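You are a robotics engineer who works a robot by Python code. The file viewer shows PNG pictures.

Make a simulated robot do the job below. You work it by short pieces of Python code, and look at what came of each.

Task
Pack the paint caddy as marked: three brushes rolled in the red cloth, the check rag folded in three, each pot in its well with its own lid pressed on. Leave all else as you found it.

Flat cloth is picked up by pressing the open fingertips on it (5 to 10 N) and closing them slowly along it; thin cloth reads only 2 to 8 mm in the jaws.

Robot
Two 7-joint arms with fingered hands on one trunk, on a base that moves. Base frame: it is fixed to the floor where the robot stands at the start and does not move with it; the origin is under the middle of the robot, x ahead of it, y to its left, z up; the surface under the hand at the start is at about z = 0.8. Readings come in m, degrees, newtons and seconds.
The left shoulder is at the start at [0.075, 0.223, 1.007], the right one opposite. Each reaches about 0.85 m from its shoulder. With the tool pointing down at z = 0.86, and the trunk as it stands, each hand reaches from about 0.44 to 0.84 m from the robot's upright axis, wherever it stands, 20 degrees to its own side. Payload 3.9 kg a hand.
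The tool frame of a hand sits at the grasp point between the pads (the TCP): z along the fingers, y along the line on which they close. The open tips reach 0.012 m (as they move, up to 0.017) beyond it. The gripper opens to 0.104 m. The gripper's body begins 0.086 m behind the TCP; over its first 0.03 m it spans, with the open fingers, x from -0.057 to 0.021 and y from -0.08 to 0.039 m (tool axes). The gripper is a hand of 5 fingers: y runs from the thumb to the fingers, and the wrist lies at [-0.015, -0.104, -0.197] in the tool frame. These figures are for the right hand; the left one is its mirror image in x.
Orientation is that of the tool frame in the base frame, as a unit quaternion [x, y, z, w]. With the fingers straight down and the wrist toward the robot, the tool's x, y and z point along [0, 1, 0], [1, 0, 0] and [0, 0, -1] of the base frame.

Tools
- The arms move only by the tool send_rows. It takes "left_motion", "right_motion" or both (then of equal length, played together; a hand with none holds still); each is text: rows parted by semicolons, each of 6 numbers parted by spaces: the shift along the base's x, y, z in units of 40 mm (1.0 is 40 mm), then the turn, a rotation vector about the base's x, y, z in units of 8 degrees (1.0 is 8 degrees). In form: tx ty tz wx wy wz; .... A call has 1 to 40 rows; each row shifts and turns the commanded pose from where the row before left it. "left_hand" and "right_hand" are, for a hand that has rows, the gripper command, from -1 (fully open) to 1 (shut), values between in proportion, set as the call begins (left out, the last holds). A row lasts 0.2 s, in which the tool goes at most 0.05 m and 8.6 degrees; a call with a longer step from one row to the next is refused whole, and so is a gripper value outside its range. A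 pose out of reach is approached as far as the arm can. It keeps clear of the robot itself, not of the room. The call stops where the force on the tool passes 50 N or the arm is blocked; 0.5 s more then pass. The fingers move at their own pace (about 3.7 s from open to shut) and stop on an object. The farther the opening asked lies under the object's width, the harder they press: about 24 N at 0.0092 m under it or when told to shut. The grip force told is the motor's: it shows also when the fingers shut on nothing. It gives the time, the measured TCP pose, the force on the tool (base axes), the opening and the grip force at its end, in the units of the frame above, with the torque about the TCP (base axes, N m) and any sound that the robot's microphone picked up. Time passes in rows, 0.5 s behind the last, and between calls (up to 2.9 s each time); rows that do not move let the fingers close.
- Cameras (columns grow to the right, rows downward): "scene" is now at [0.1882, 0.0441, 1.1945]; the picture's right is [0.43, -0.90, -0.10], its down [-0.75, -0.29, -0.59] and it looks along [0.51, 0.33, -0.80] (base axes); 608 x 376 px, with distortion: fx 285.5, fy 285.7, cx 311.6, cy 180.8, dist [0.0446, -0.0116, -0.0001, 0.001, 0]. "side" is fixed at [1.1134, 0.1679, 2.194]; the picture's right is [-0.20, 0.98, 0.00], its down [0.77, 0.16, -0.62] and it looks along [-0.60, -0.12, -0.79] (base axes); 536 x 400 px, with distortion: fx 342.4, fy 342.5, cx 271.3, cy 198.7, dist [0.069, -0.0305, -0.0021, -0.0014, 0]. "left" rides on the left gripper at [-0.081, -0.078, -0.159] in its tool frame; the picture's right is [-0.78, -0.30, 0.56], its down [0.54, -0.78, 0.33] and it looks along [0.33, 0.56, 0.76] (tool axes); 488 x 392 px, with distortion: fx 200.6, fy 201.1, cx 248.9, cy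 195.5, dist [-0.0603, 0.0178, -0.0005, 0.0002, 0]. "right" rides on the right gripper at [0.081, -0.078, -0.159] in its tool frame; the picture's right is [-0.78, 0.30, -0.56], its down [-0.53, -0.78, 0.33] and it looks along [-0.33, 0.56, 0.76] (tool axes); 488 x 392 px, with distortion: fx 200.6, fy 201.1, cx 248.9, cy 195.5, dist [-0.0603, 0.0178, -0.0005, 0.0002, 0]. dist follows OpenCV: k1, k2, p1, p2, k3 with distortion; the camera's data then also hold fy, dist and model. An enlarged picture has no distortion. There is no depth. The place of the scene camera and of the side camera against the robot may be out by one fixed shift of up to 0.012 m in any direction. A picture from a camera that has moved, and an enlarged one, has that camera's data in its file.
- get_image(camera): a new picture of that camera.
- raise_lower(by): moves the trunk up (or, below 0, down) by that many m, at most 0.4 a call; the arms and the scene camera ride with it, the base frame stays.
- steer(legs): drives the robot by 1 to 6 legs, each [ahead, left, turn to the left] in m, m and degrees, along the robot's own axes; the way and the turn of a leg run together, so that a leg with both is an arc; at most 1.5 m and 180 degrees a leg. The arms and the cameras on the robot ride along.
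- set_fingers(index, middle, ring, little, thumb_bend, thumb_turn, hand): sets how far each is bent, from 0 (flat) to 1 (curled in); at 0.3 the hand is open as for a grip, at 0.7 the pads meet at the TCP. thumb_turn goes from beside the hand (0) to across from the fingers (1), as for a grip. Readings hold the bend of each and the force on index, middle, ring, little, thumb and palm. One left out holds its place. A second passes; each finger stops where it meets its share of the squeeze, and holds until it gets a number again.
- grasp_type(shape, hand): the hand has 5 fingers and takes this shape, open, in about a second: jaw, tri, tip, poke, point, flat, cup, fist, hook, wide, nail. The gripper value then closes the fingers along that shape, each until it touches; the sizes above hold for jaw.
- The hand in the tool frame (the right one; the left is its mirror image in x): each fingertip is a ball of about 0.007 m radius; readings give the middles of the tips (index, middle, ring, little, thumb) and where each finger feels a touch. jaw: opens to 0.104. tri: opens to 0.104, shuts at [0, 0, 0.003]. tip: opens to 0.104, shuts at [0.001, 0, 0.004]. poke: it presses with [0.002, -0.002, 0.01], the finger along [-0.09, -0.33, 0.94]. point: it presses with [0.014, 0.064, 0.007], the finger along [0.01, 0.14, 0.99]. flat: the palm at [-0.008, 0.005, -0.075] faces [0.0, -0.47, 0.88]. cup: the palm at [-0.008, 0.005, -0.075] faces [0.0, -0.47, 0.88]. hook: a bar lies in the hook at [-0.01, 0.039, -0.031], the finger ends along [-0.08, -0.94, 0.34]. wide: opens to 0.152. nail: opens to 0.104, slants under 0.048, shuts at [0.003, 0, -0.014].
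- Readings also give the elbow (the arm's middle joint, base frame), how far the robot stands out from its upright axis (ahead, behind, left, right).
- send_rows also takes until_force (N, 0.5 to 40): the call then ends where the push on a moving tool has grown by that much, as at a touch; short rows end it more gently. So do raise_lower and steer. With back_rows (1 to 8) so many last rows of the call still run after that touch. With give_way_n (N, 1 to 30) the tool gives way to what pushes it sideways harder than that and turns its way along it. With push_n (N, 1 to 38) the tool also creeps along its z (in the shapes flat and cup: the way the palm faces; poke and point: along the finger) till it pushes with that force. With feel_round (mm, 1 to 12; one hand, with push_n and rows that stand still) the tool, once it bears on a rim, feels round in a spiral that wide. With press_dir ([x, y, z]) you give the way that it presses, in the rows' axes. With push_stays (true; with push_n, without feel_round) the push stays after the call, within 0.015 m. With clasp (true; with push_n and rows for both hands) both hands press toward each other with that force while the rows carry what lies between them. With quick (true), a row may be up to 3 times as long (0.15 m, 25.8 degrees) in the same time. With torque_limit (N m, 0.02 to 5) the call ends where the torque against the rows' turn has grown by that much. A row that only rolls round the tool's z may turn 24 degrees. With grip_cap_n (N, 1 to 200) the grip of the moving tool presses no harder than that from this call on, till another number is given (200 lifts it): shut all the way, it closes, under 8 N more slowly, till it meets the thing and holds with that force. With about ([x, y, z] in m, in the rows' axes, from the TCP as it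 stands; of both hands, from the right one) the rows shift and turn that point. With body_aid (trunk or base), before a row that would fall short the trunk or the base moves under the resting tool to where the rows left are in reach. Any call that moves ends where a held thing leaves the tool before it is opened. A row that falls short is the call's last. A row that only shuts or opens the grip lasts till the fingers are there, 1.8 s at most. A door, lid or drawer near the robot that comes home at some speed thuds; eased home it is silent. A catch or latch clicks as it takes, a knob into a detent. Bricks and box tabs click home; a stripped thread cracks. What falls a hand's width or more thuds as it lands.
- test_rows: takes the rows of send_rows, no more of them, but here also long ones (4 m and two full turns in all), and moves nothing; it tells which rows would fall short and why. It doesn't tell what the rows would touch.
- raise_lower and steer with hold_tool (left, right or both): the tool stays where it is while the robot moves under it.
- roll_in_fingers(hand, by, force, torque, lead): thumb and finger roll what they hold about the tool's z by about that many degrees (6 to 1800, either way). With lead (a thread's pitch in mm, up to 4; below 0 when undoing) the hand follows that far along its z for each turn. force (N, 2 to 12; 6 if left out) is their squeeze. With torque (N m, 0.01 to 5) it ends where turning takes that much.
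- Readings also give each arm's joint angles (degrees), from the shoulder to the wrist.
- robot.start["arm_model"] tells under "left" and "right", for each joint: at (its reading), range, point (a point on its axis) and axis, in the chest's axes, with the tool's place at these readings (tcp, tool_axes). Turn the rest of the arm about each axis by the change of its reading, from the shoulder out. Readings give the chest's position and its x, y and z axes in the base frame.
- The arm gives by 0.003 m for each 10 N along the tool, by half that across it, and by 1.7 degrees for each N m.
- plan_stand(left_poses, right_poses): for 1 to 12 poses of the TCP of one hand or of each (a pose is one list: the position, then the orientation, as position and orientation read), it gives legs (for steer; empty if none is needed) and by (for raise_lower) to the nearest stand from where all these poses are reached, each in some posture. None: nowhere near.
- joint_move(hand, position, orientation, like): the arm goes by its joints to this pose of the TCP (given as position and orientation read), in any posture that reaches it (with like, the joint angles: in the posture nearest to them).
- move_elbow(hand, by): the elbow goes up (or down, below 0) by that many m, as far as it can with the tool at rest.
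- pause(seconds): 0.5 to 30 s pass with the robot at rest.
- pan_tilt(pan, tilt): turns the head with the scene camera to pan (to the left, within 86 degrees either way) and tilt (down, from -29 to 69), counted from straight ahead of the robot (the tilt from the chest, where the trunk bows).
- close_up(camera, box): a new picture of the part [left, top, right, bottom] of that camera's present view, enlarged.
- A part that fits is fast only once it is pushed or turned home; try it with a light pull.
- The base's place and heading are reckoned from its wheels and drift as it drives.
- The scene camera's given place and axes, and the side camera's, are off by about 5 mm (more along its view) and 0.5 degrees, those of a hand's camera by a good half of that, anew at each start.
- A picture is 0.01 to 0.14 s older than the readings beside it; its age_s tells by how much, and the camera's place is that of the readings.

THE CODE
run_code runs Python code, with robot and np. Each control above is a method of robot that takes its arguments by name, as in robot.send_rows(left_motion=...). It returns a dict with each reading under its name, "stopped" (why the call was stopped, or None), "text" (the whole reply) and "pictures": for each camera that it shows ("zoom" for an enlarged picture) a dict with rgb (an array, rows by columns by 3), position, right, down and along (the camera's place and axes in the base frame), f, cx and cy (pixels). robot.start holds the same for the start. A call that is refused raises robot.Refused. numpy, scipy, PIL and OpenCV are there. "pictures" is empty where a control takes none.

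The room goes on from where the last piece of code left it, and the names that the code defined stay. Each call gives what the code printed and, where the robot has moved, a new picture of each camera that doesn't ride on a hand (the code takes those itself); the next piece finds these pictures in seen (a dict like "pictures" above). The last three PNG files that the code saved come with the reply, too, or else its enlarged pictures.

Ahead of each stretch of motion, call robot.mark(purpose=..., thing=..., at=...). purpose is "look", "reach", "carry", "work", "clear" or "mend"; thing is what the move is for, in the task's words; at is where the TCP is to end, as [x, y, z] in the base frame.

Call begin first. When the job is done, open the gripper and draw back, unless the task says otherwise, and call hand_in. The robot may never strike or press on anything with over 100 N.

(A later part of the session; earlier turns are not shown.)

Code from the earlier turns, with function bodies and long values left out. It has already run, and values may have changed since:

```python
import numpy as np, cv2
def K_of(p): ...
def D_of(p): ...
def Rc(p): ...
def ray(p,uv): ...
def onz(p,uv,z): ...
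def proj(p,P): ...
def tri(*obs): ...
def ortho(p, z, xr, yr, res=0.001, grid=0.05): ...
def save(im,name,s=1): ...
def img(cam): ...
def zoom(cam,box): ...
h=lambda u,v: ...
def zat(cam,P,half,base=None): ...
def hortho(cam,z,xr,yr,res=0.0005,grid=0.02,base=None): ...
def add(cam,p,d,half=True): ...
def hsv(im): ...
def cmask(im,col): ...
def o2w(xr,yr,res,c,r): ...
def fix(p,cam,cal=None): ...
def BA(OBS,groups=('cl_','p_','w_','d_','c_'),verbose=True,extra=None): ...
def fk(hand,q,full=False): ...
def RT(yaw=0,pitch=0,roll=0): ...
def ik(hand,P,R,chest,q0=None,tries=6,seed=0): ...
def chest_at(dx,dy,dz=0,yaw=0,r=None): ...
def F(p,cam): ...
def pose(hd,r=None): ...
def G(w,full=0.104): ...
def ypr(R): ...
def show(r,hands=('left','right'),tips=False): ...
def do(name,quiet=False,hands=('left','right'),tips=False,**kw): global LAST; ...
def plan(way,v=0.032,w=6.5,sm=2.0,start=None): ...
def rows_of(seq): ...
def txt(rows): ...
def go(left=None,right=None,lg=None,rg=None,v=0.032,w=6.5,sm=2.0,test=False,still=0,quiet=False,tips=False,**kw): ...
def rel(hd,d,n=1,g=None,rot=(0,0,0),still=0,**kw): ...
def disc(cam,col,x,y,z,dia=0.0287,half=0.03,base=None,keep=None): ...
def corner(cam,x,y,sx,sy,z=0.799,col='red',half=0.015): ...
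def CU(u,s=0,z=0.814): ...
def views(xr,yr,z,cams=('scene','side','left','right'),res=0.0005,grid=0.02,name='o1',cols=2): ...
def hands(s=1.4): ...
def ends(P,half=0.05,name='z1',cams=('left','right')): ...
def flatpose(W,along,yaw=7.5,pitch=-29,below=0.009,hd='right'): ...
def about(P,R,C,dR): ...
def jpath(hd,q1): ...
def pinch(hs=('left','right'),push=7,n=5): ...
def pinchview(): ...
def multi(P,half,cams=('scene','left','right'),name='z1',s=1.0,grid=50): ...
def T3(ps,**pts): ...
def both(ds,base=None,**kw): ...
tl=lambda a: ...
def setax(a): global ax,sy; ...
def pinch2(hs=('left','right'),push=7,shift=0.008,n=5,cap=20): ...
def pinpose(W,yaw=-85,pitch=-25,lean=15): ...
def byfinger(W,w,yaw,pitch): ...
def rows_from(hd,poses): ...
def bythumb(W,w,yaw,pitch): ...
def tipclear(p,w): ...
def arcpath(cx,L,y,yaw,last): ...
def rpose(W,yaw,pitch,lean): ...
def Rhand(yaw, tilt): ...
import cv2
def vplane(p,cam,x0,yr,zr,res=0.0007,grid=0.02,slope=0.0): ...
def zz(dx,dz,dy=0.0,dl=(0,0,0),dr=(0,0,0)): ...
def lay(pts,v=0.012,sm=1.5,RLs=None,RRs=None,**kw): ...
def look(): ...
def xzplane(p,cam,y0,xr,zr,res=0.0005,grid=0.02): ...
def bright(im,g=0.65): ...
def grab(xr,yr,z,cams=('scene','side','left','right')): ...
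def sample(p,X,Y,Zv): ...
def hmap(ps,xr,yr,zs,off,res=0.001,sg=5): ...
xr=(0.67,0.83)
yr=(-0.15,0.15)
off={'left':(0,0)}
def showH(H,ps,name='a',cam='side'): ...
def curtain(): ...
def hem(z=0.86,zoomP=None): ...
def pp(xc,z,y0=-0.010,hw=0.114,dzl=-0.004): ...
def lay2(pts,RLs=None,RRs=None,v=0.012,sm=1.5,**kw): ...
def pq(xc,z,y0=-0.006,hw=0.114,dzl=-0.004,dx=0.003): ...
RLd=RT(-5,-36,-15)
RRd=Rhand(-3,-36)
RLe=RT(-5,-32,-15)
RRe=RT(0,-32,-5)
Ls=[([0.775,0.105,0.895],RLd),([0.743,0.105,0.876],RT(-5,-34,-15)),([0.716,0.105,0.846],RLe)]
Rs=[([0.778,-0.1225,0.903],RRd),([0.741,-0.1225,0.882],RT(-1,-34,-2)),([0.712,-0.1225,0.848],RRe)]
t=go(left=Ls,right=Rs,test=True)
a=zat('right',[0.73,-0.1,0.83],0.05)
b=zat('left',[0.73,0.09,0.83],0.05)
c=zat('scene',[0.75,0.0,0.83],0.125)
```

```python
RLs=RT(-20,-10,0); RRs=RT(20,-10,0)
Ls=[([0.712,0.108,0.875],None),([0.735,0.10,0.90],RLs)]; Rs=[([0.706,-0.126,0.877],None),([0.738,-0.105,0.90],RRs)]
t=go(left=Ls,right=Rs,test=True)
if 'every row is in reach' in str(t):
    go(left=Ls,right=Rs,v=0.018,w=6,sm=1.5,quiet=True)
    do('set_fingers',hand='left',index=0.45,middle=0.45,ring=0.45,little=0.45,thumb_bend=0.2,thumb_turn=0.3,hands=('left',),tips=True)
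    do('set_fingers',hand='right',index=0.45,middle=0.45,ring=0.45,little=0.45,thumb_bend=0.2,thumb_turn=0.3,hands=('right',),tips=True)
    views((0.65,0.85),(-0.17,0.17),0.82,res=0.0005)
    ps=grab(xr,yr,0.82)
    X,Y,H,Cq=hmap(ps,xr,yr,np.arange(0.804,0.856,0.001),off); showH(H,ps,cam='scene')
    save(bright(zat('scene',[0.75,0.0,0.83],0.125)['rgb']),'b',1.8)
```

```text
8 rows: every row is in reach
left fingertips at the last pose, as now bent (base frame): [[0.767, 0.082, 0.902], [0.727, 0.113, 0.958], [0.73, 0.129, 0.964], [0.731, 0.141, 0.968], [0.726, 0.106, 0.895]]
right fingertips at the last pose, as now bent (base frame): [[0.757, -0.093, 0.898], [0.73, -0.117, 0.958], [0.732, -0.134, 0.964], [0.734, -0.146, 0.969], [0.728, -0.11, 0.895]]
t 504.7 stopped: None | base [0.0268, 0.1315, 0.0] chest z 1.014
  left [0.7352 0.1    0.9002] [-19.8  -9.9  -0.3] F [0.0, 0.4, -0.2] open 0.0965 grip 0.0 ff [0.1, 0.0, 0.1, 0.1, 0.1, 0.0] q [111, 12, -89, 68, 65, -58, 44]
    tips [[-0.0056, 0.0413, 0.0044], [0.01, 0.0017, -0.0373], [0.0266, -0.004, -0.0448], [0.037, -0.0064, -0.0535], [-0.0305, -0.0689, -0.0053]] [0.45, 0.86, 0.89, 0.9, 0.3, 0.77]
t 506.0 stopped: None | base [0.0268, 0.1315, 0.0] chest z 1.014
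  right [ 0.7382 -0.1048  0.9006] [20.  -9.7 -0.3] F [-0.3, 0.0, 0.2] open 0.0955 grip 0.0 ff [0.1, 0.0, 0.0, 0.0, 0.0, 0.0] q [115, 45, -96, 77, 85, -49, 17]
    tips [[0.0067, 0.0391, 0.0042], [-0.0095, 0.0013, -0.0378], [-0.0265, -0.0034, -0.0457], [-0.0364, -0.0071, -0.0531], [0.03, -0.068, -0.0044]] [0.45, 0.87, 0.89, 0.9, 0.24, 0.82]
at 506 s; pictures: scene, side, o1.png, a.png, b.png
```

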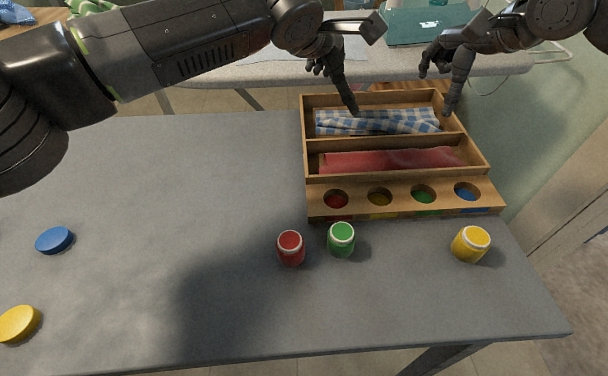

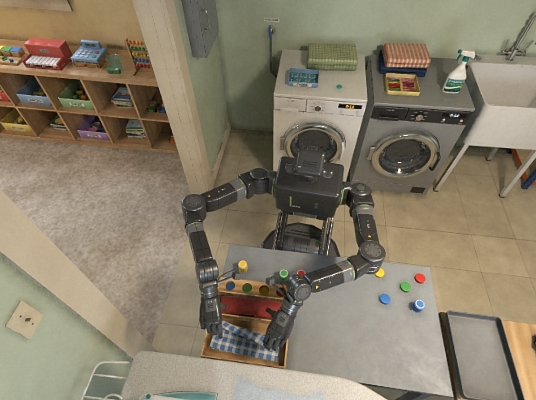

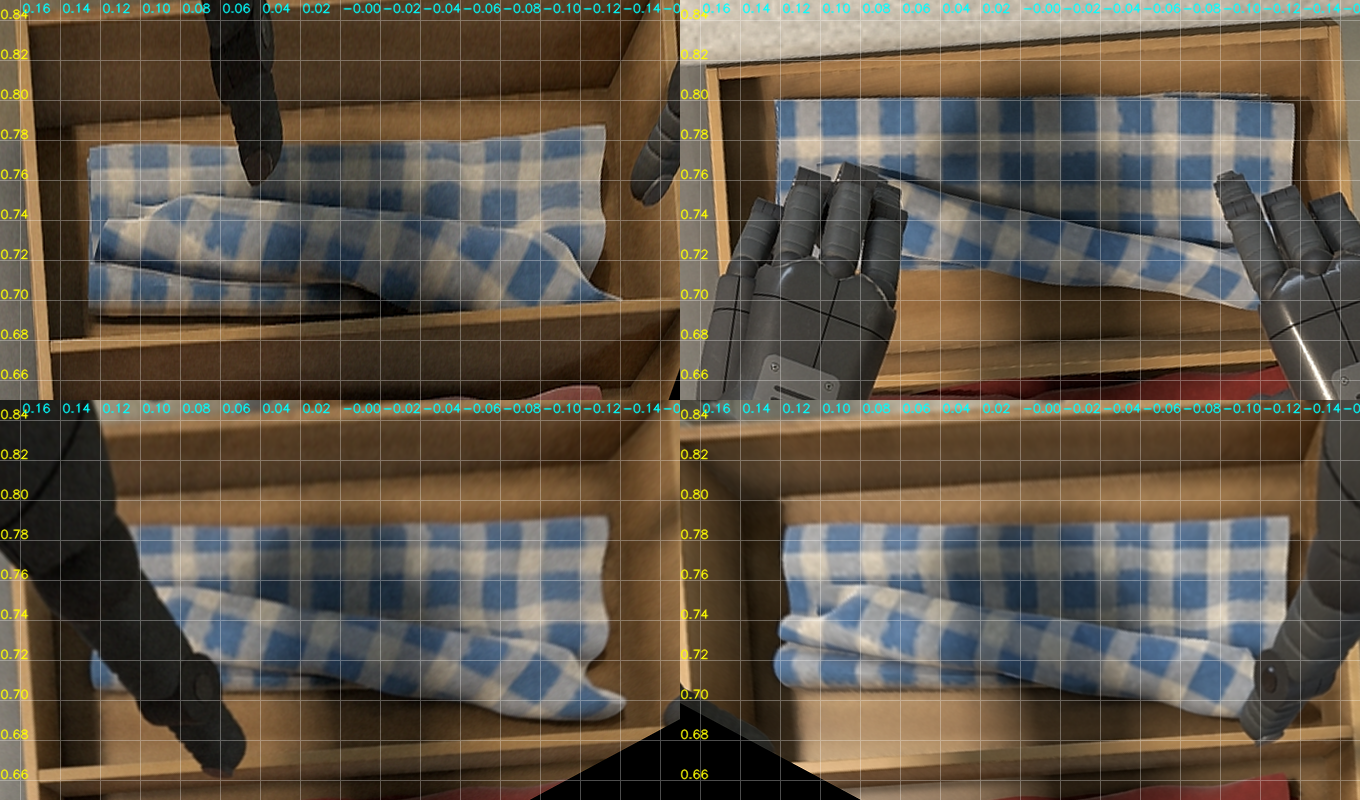

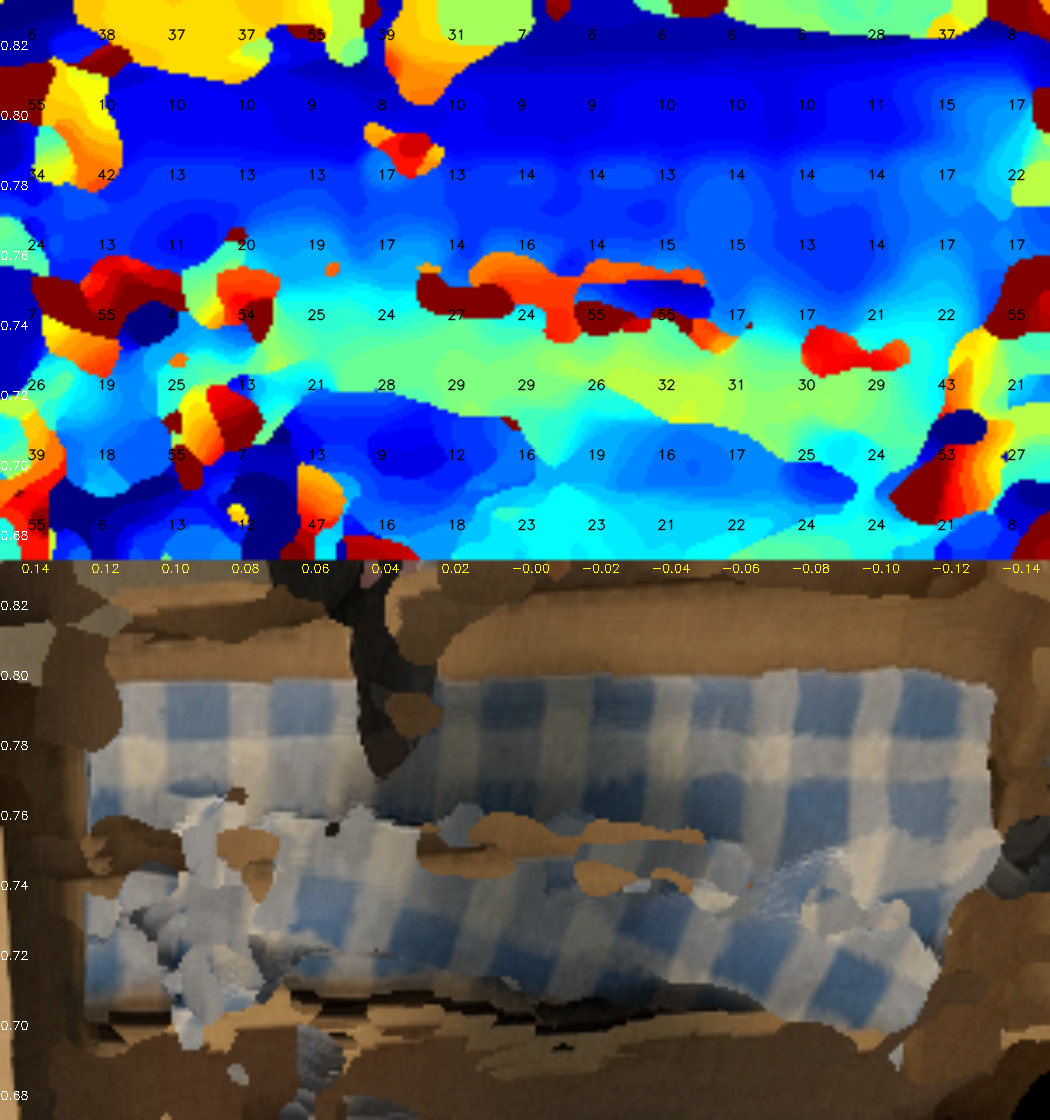

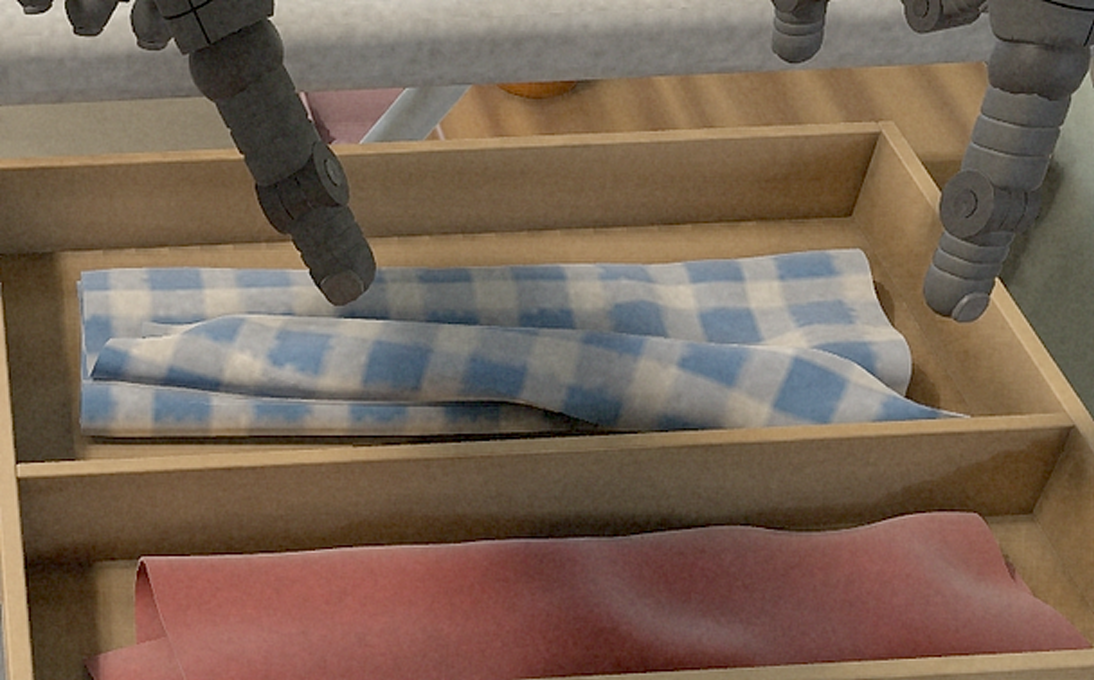

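```python
print(robot.test_rows(left_motion='0 0 0 0 0 0',right_motion='0 0 0 0 0 0')['text'])
ps5=multi([0.745,0.085,0.82],0.045,cams=('scene','right','left'))
```

```text
every row is in reach
left fingertips at the last pose, as now bent (base frame): [[0.771, 0.081, 0.903], [0.756, 0.104, 0.919], [0.755, 0.122, 0.924], [0.746, 0.137, 0.934], [0.649, 0.056, 0.913]]
right fingertips at the last pose, as now bent (base frame): [[0.773, -0.086, 0.903], [0.736, -0.116, 0.938], [0.736, -0.134, 0.944], [0.735, -0.144, 0.952], [0.664, -0.099, 0.893]]
at 506 s; pictures: scene, side, z1.png, z2.png, z3.png
```

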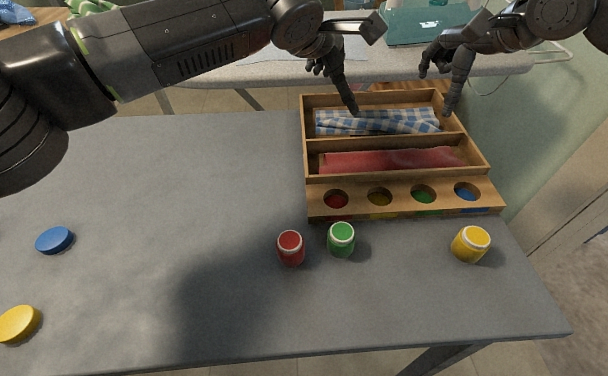

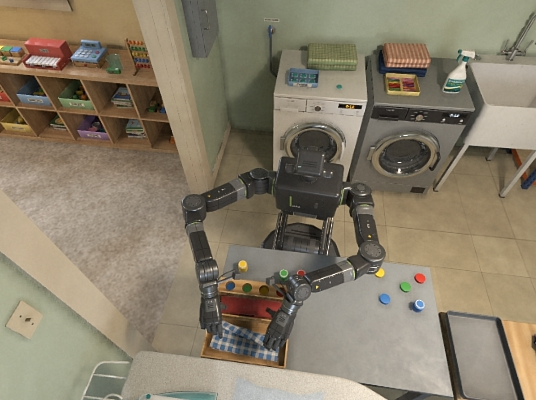

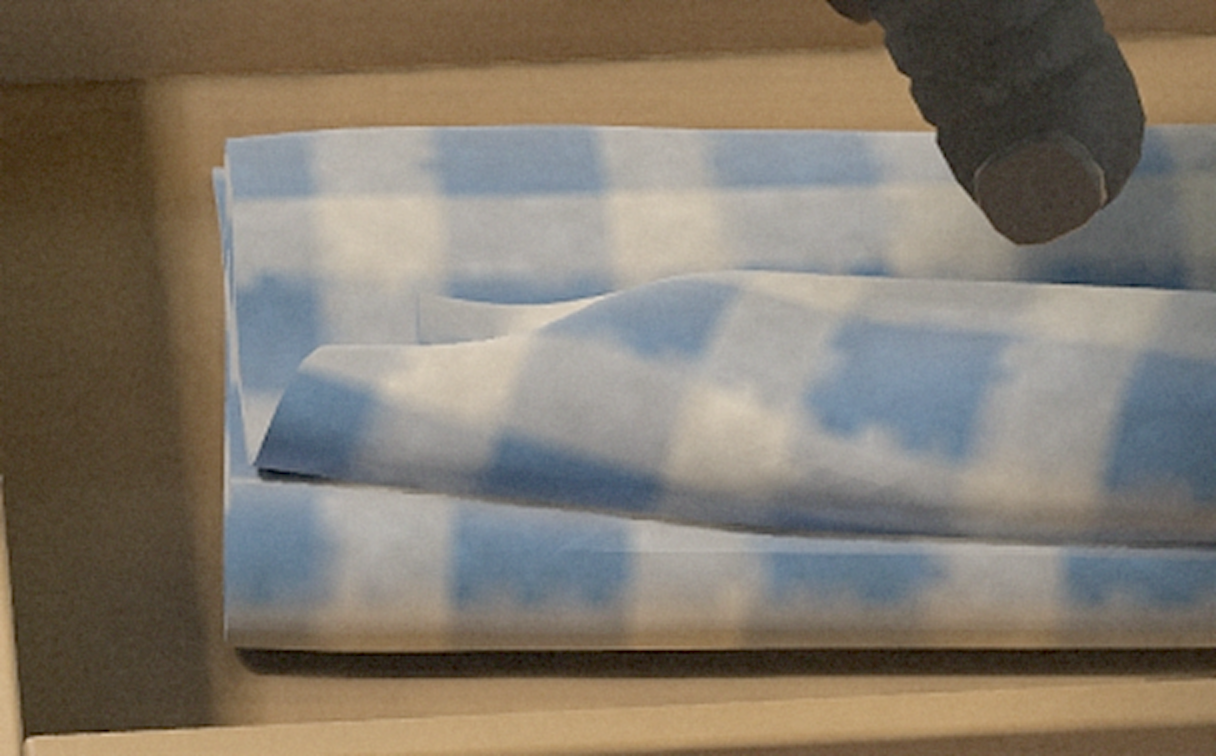

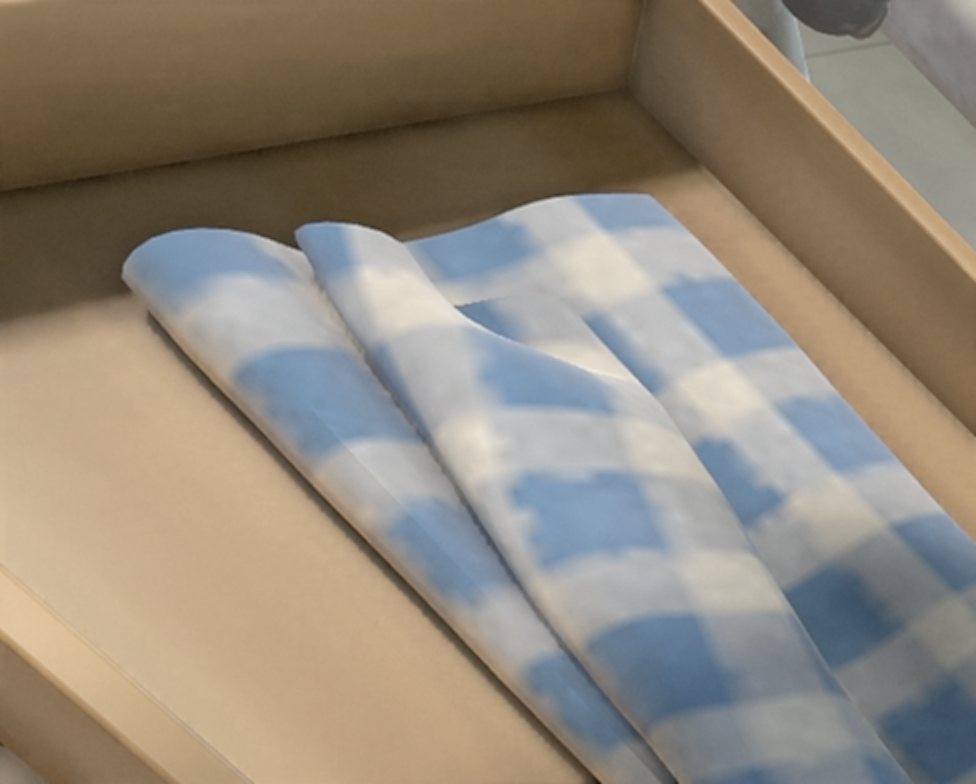

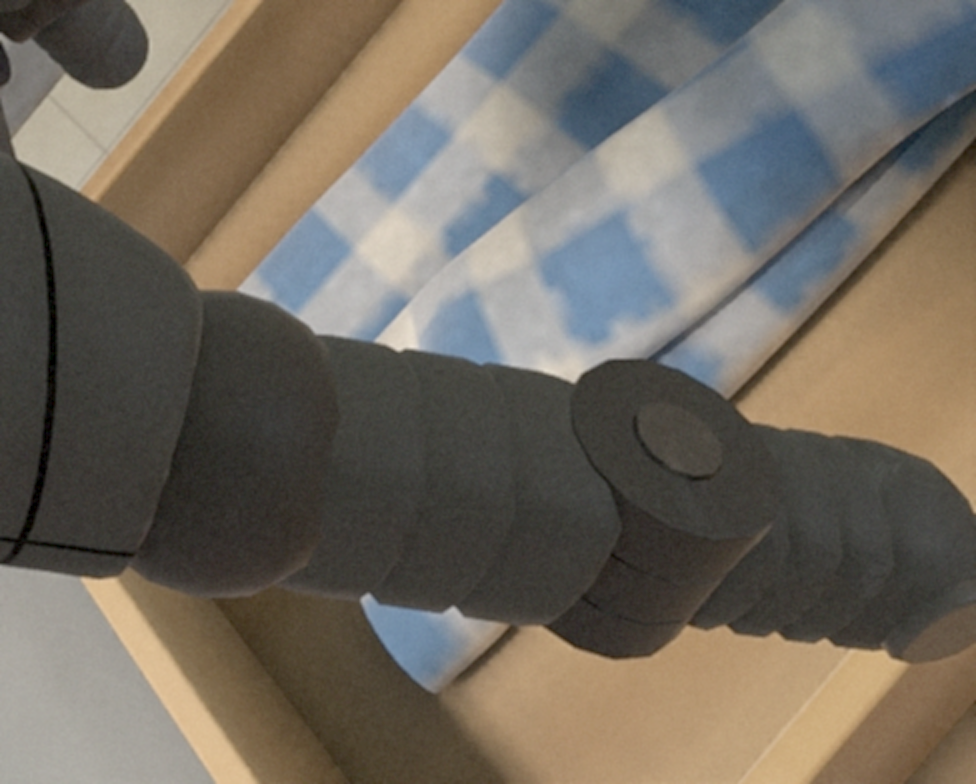

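```python
RLs=RT(-10,0,0)
def tcp_for(tipW,R,tip): return np.array(tipW)-R.apply(tip)
itip=np.array([-0.0056,0.0413,0.0044])
P1=tcp_for([0.774,0.032,0.852],RLs,itip)
Ls=[(P1,RLs)]; Rs=[([0.72,-0.17,0.925],RT(20,0,0))]
t=go(left=Ls,right=Rs,test=True)
robot.mark(purpose='work',thing='check rag: sweep the end flat',at=list(P1))
if 'every row is in reach' in str(t):
    go(left=Ls,right=Rs,v=0.012,w=4,sm=1.5,still=2,tips=True)
    print(robot.test_rows(left_motion='0 0 0 0 0 0',right_motion='0 0 0 0 0 0')['text'])
```

```text
5 rows: every row is in reach
left fingertips at the last pose, as now bent (base frame): [[0.773, 0.032, 0.852], [0.757, 0.051, 0.872], [0.754, 0.069, 0.878], [0.744, 0.082, 0.89], [0.66, -0.014, 0.88]]
right fingertips at the last pose, as now bent (base frame): [[0.755, -0.151, 0.921], [0.724, -0.179, 0.963], [0.725, -0.197, 0.97], [0.725, -0.207, 0.978], [0.645, -0.164, 0.929]]
t 508.5 stopped: None | base [0.0268, 0.1315, 0.0] chest z 1.0131
  left [0.7345 0.0452 0.8564] [-10.2   0.    0.2] F [0.1, 0.3, 0.1] open 0.1218 grip 0.2 ff [0.0, 0.0, 0.1, 0.0, 0.0, 0.0] q [110, -5, -91, 46, 70, -66, 46]
    tips [[-0.0056, 0.0413, 0.0044], [0.0109, 0.0389, 0.0042], [0.0265, 0.0355, -0.001], [0.0362, 0.0188, -0.0147], [-0.092, -0.0552, -0.0458]] [0.45, 0.45, 0.48, 0.65, 0.21, 0.3]
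  right [ 0.7202 -0.1704  0.925 ] [20.1 -0.3  0. ] F [-0.3, 0.2, 0.3] open 0.1205 grip 0.0 ff [0.0, 0.0, 0.0, 0.1, 0.0, 0.0] q [119, 46, -94, 68, 96, -63, 2]
    tips [[0.0067, 0.0391, 0.0042], [-0.0106, 0.0287, -0.0039], [-0.0268, 0.0236, -0.0099], [-0.0362, 0.0081, -0.0229], [0.0909, -0.0545, -0.0443]] [0.45, 0.57, 0.63, 0.73, 0.3, 0.3]
  note: ["left joints allow a turn about the tool's z of: [50.0, -30.0]", "right joints allow a turn about the tool's z of: [120.0, -50.0]"]
every row is in reach
left fingertips at the last pose, as now bent (base frame): [[0.773, 0.032, 0.852], [0.775, 0.049, 0.852], [0.775, 0.065, 0.858], [0.76, 0.077, 0.872], [0.665, -0.036, 0.902]]
right fingertips at the last pose, as now bent (base frame): [[0.755, -0.151, 0.921], [0.751, -0.171, 0.929], [0.752, -0.187, 0.935], [0.741, -0.201, 0.948], [0.637, -0.103, 0.969]]
at 508 s; pictures: scene, side
```

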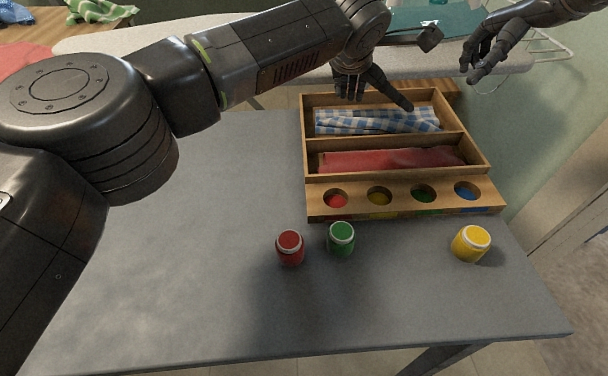

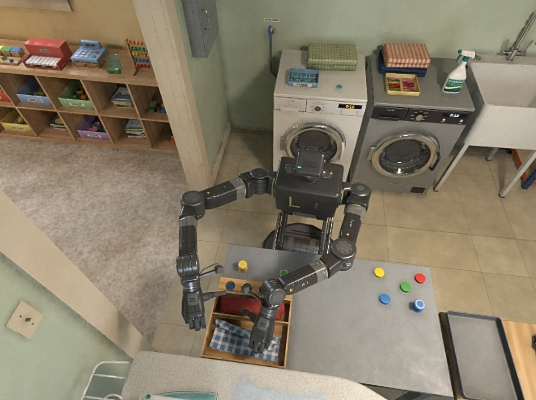

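```python
path=[[0.772,0.032,0.8245],[0.742,0.037,0.8240],[0.722,0.042,0.832],[0.700,0.047,0.837],[0.687,0.050,0.835]]
Ls=[(tcp_for(p,RLs,itip),RLs) for p in path]
go(left=Ls[:1],v=0.012,sm=1.2,quiet=True)
go(left=Ls[1:],v=0.009,sm=1.2)
save(bright(zat('scene',[0.74,0.0,0.83],0.125)['rgb']),'b',1.8); save(bright(zat('right',[0.73,0.0,0.82],0.1)['rgb']),'a',2); save(zat('side',[0.74,0.0,0.83],0.11)['rgb'],'c',2)
```

```text
t 512.6 stopped: None | base [0.0268, 0.1315, 0.0] chest z 1.0129
  left [0.6468 0.063  0.8397] [-10.3  -0.2  -0.3] F [0.0, 0.2, -0.2] open 0.1217 grip 0.1 ff [0.0, 0.0, 0.1, 0.0, 0.0, 0.1] q [111, 8, -94, 80, 64, -71, 68]
  note: ["left joints allow a turn about the tool's z of: [100.0, -70.0]"]
at 513 s; pictures: scene, side, b.png, a.png, c.png
```

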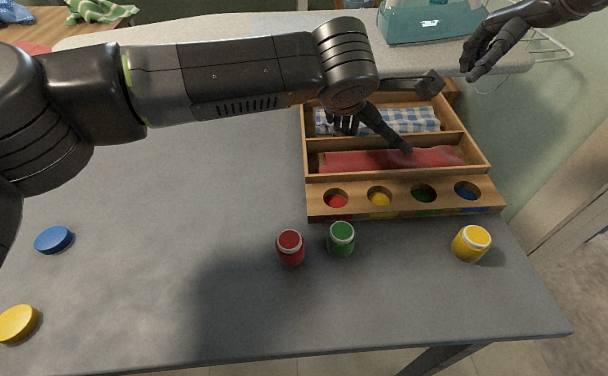

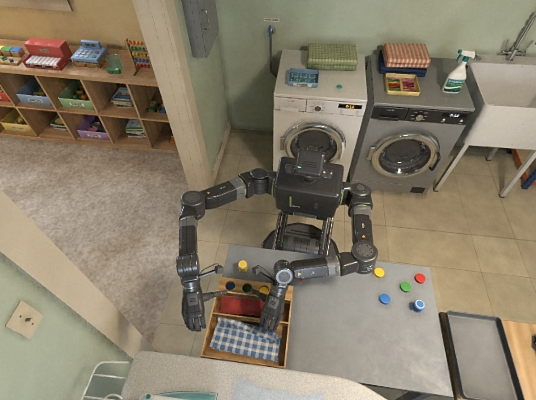

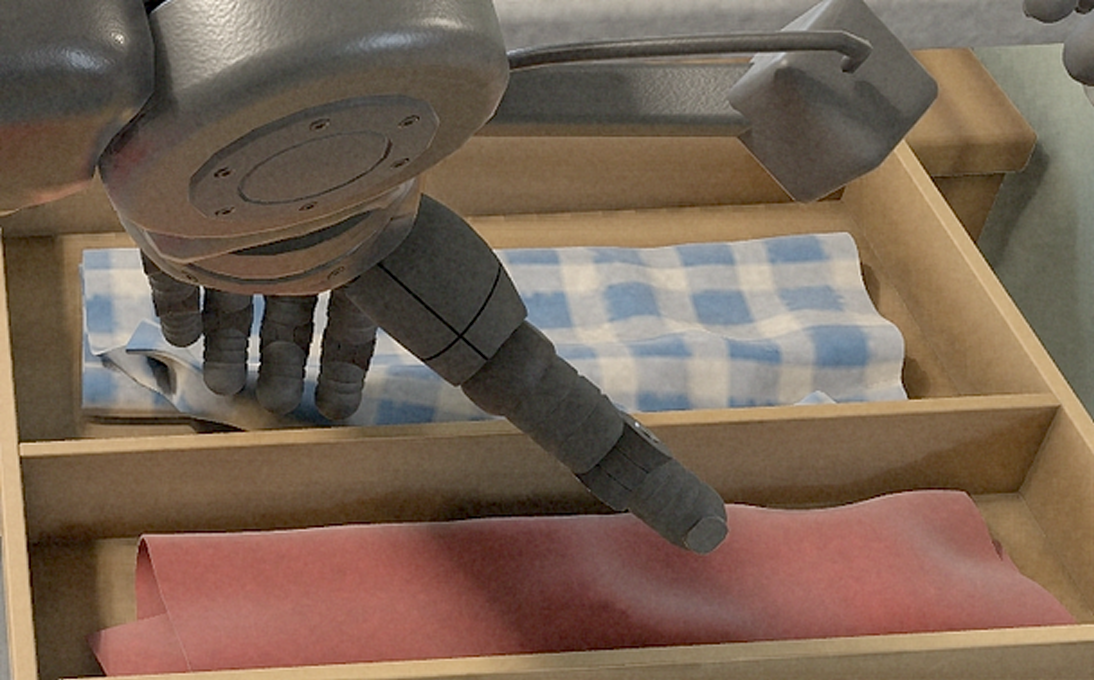

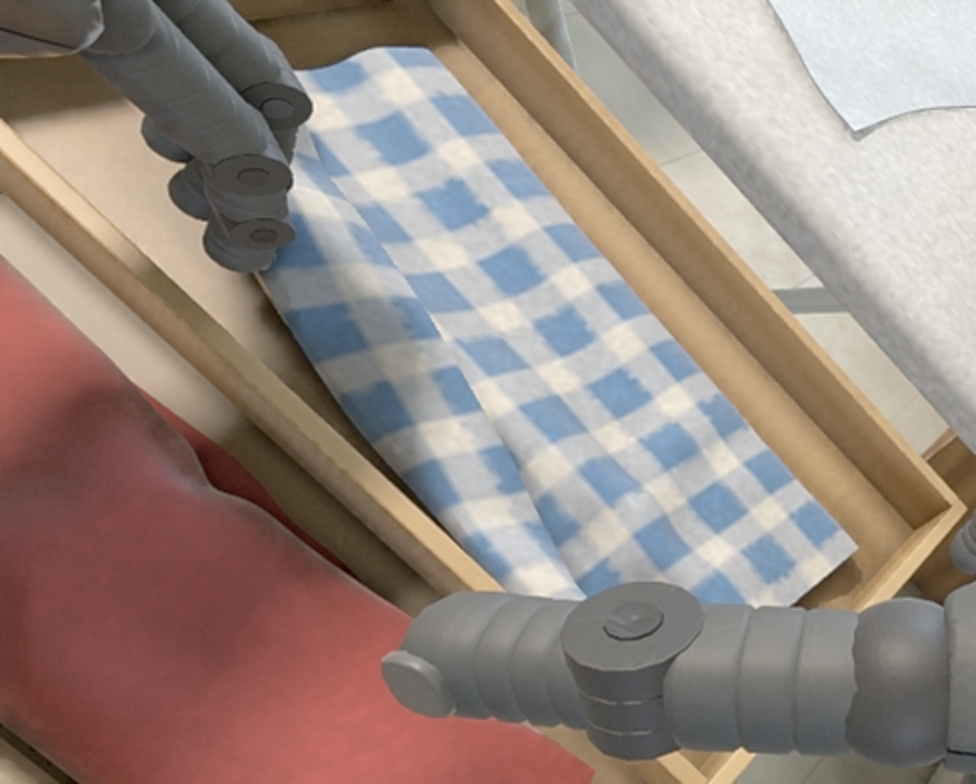

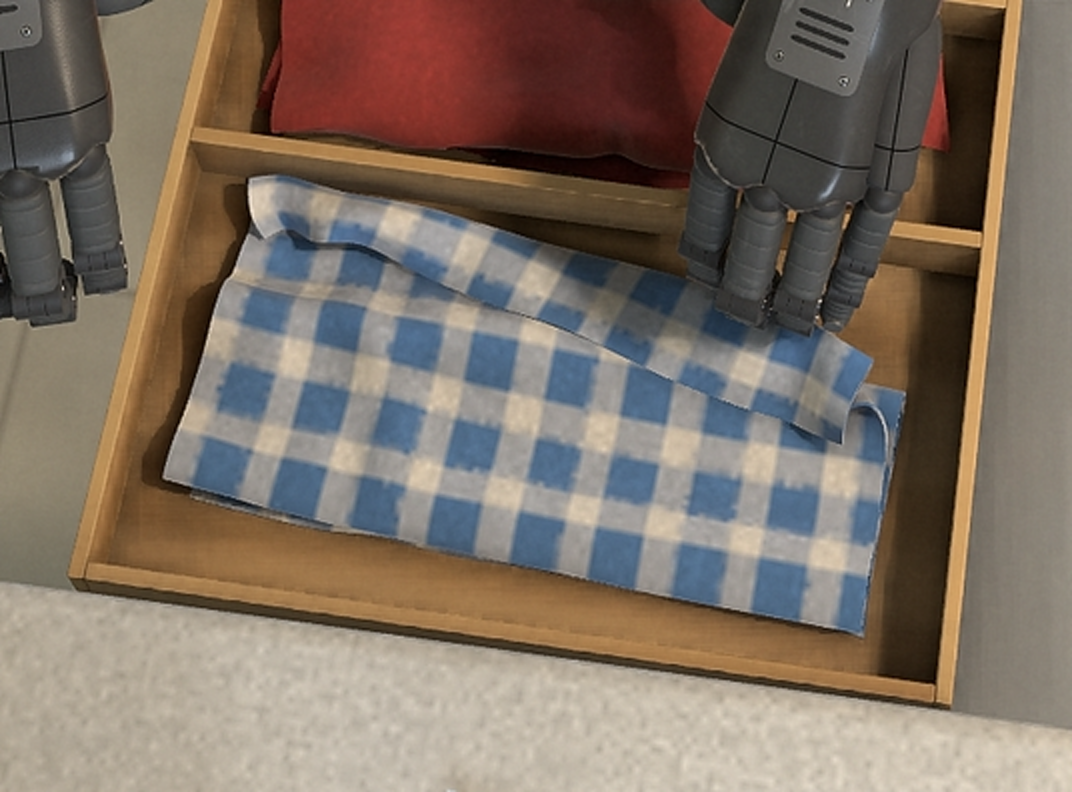

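```python
RLs=RT(-18,0,0); RRs=RT(22,0,0)
Ls=[([0.648,0.066,0.875],None),([0.69,0.095,0.90],RLs)]; Rs=[(None,None),([0.70,-0.105,0.905],RRs)]
do('set_fingers',hand='left',thumb_bend=0.75,hands=('left',),quiet=True)
do('set_fingers',hand='right',thumb_bend=0.75,hands=('right',),quiet=True)
t=go(left=Ls,right=Rs,test=True)
if 'every row is in reach' in str(t):
    go(left=Ls,right=Rs,v=0.014,w=5,sm=1.5,still=2,tips=True)
    views((0.65,0.85),(-0.17,0.17),0.82,res=0.0005)
    ps=grab(xr,yr,0.82)
    X,Y,H,Cq=hmap(ps,xr,yr,np.arange(0.804,0.856,0.001),off); showH(H,ps,cam='left')
    save(bright(zat('scene',[0.75,0.0,0.83],0.125)['rgb']),'b',1.8)
```

```text
6 rows: every row is in reach
left fingertips at the last pose, as now bent (base frame): [[0.726, 0.077, 0.896], [0.73, 0.093, 0.896], [0.736, 0.108, 0.9], [0.744, 0.123, 0.913], [0.677, 0.024, 0.928]]
right fingertips at the last pose, as now bent (base frame): [[0.734, -0.085, 0.901], [0.741, -0.1, 0.901], [0.747, -0.115, 0.905], [0.755, -0.129, 0.918], [0.679, -0.035, 0.934]]
t 517.7 stopped: None | base [0.0268, 0.1315, 0.0] chest z 1.0137
  left [0.6899 0.0942 0.9   ] [-17.6   0.    0.2] F [0.0, 0.2, -0.1] open 0.0638 grip 0.1 ff [0.0, 0.1, 0.1, 0.1, 0.1, 0.0] q [113, 10, -88, 70, 72, -70, 46]
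    tips [[-0.0056, 0.0413, 0.0044], [0.0109, 0.0389, 0.0042], [0.0275, 0.0404, -0.0006], [0.0433, 0.0413, -0.0134], [-0.071, 0.0087, -0.0299]] [0.45, 0.45, 0.45, 0.44, 0.82, 0.28]
  right [ 0.6999 -0.105   0.9047] [21.8  0.1  0.2] F [-0.2, 0.0, 0.3] open 0.0638 grip 0.0 ff [0.1, 0.0, 0.0, 0.0, 0.0, 0.0] q [119, 44, -97, 78, 92, -60, 14]
    tips [[0.0067, 0.0391, 0.0042], [-0.0109, 0.0403, 0.0039], [-0.0269, 0.0395, 0.0007], [-0.0429, 0.0419, -0.0126], [0.0719, 0.0087, -0.0287]] [0.45, 0.45, 0.45, 0.44, 0.82, 0.28]
  note: ["left joints allow a turn about the tool's z of: [70.0, -70.0]", "right joints allow a turn about the tool's z of: [130.0, -60.0]"]
at 518 s; pictures: scene, side, o1.png, a.png, b.png
```

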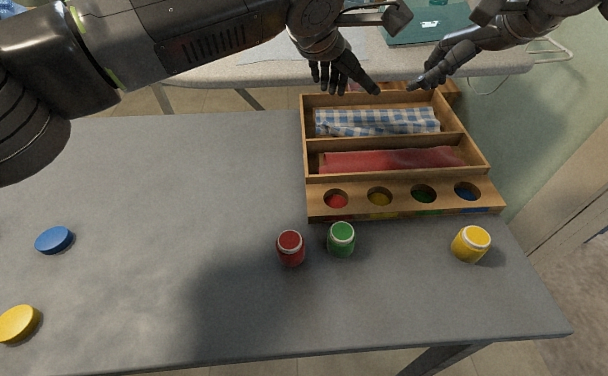

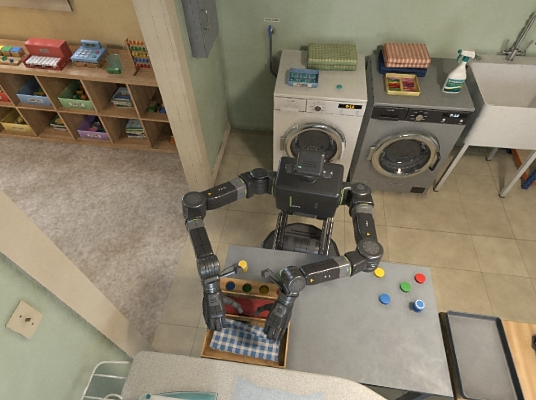

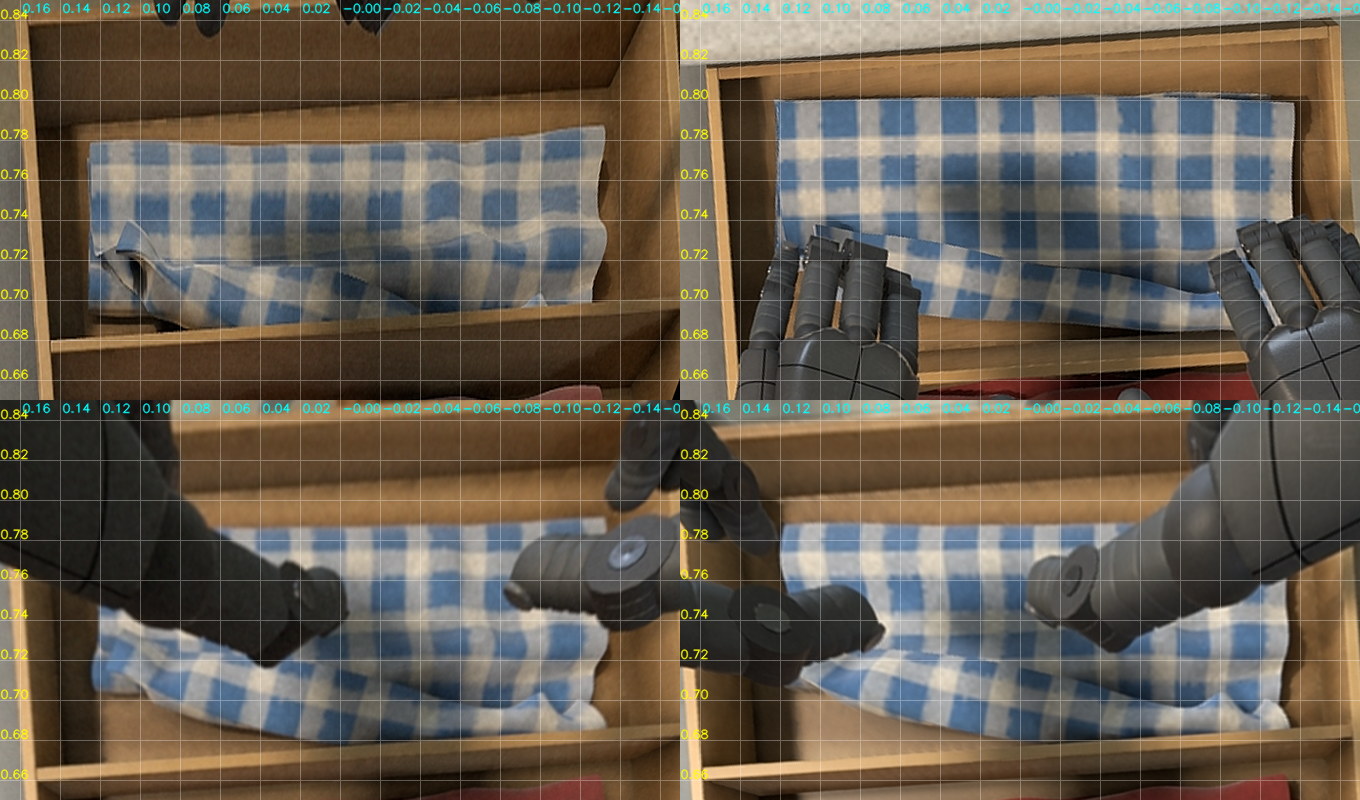

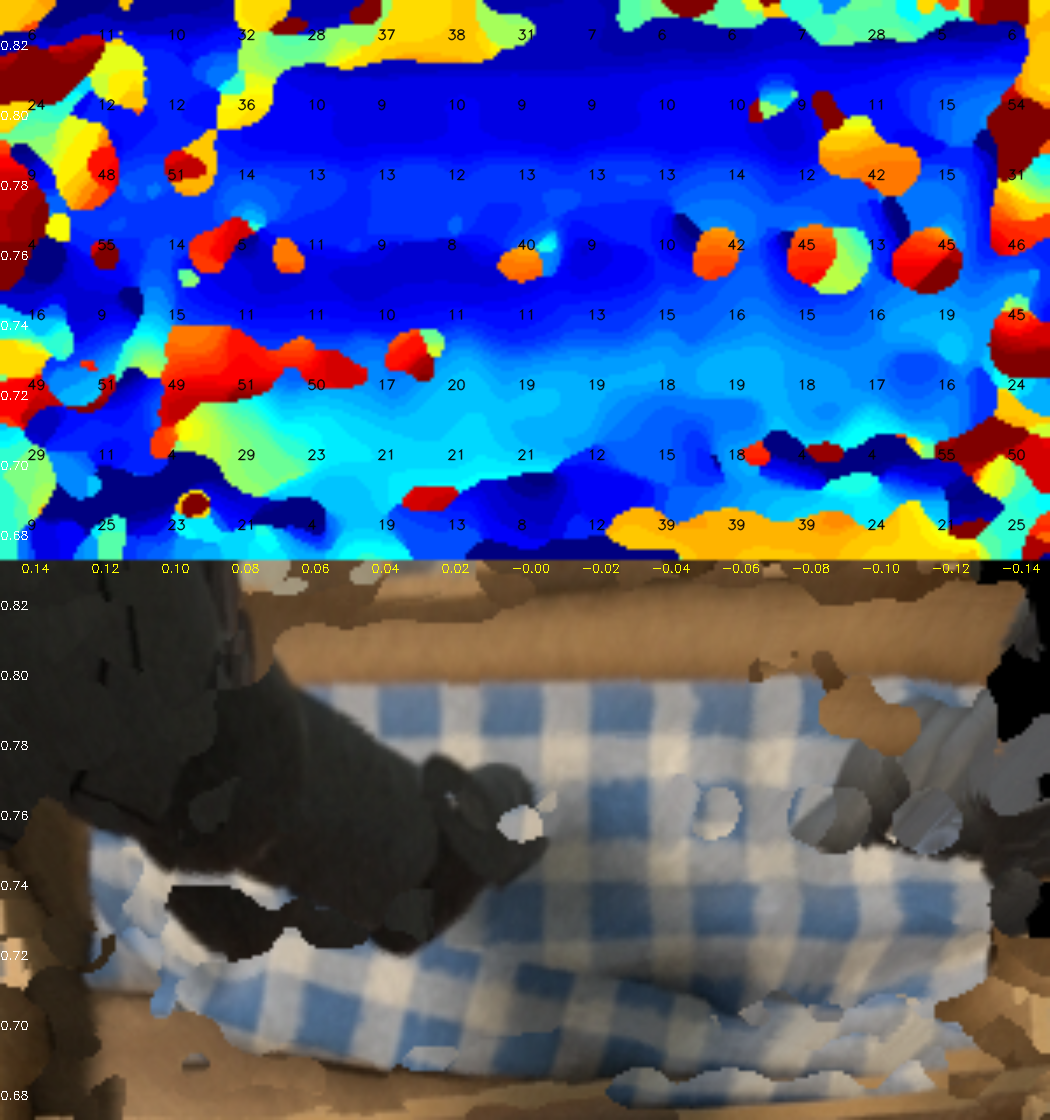

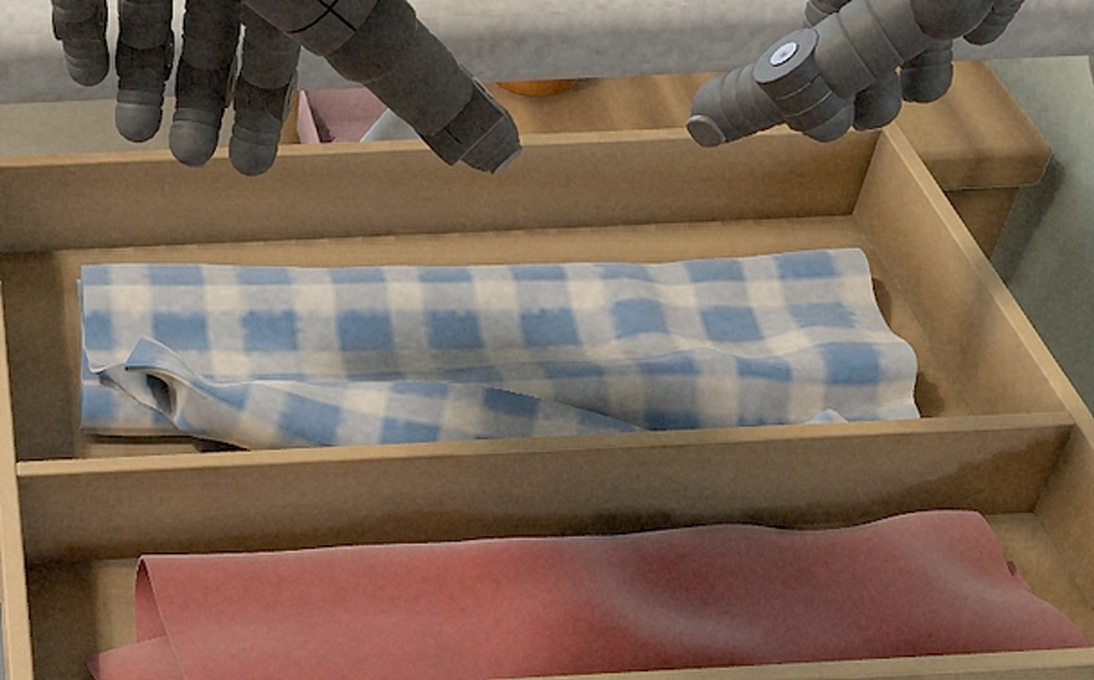

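```python
robot.mark(purpose='mend',thing='check rag: take its end corners to even the layers',at=[0.725,0.105,0.83])
do('grasp_type',shape='tip',hand='left',quiet=True); do('grasp_type',shape='tip',hand='right',quiet=True)
do('send_rows',left_motion='0 0 0 0 0 0',right_motion='0 0 0 0 0 0',left_hand=G(0.036),right_hand=G(0.036),tips=True)
psL={c:F(zat(c,[0.722,0.10,0.825],0.03),c) for c in ('scene','left','right')}
psR={c:F(zat(c,[0.697,-0.11,0.82],0.03),c) for c in ('scene','left','right')}
def tile(ps,name,W=680):
    ims=[cv2.resize(bright(p['rgb']),(W,int(W*p['rgb'].shape[0]/p['rgb'].shape[1])),interpolation=cv2.INTER_CUBIC) for p in ps.values()]
    Hh=max(i.shape[0] for i in ims); ims=[np.pad(i,((0,Hh-i.shape[0]),(0,0),(0,0))) for i in ims]
    while len(ims)%2: ims.append(np.zeros_like(ims[0]))
    save(np.vstack([np.hstack(ims[i:i+2]) for i in range(0,len(ims),2)]),name); return W,Hh
def TT(ps,WH,**pts):
    W,Hh=WH; P=list(ps.values())
    for n,uvs in pts.items():
        obs=[]
        for u,v in uvs:
            p=P[int(u//W)+2*int(v//Hh)]; s=p['rgb'].shape[1]/W
            obs.append((p,np.array([(u%W+0.5)*s-0.5,(v%Hh+0.5)*s-0.5])))
        print(n,tri(*obs))
whL=tile(psL,'a'); whR=tile(psR,'b'); save(zat('side',[0.72,0.0,0.83],0.11)['rgb'],'c',2)
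```

```text
t 521.7 stopped: None | base [0.0268, 0.1315, 0.0] chest z 1.0137
  left [0.6898 0.0943 0.8999] [-17.6   0.    0.2] F [-0.1, 0.2, 0.0] open 0.0356 grip 0.0 ff [0.0, 0.1, 0.0, 0.0, 0.0, 0.0] q [113, 10, -88, 70, 72, -70, 46]
    tips [[-0.0005, 0.0241, 0.004], [0.0095, -0.0031, -0.0468], [0.0258, -0.0071, -0.0548], [0.0362, -0.0081, -0.0613], [0.0002, -0.0244, 0.0029]] [0.56, 0.93, 0.95, 0.96, 0.57, 1.0]
  right [ 0.6999 -0.1053  0.9049] [21.8  0.1  0.2] F [-0.2, 0.1, 0.3] open 0.0365 grip 0.0 ff [0.0, 0.0, 0.0, 0.0, 0.0, 0.0] q [119, 44, -97, 78, 92, -60, 14]
    tips [[-0.0001, 0.025, 0.0042], [-0.01, -0.0045, -0.0469], [-0.0253, -0.0064, -0.0554], [-0.0368, -0.0081, -0.0614], [-0.0006, -0.0259, 0.0025]] [0.56, 0.93, 0.95, 0.96, 0.56, 1.0]
  note: ["left joints allow a turn about the tool's z of: [70.0, -70.0]", "right joints allow a turn about the tool's z of: [130.0, -60.0]"]
at 522 s; pictures: scene, side, a.png, b.png, c.png
```

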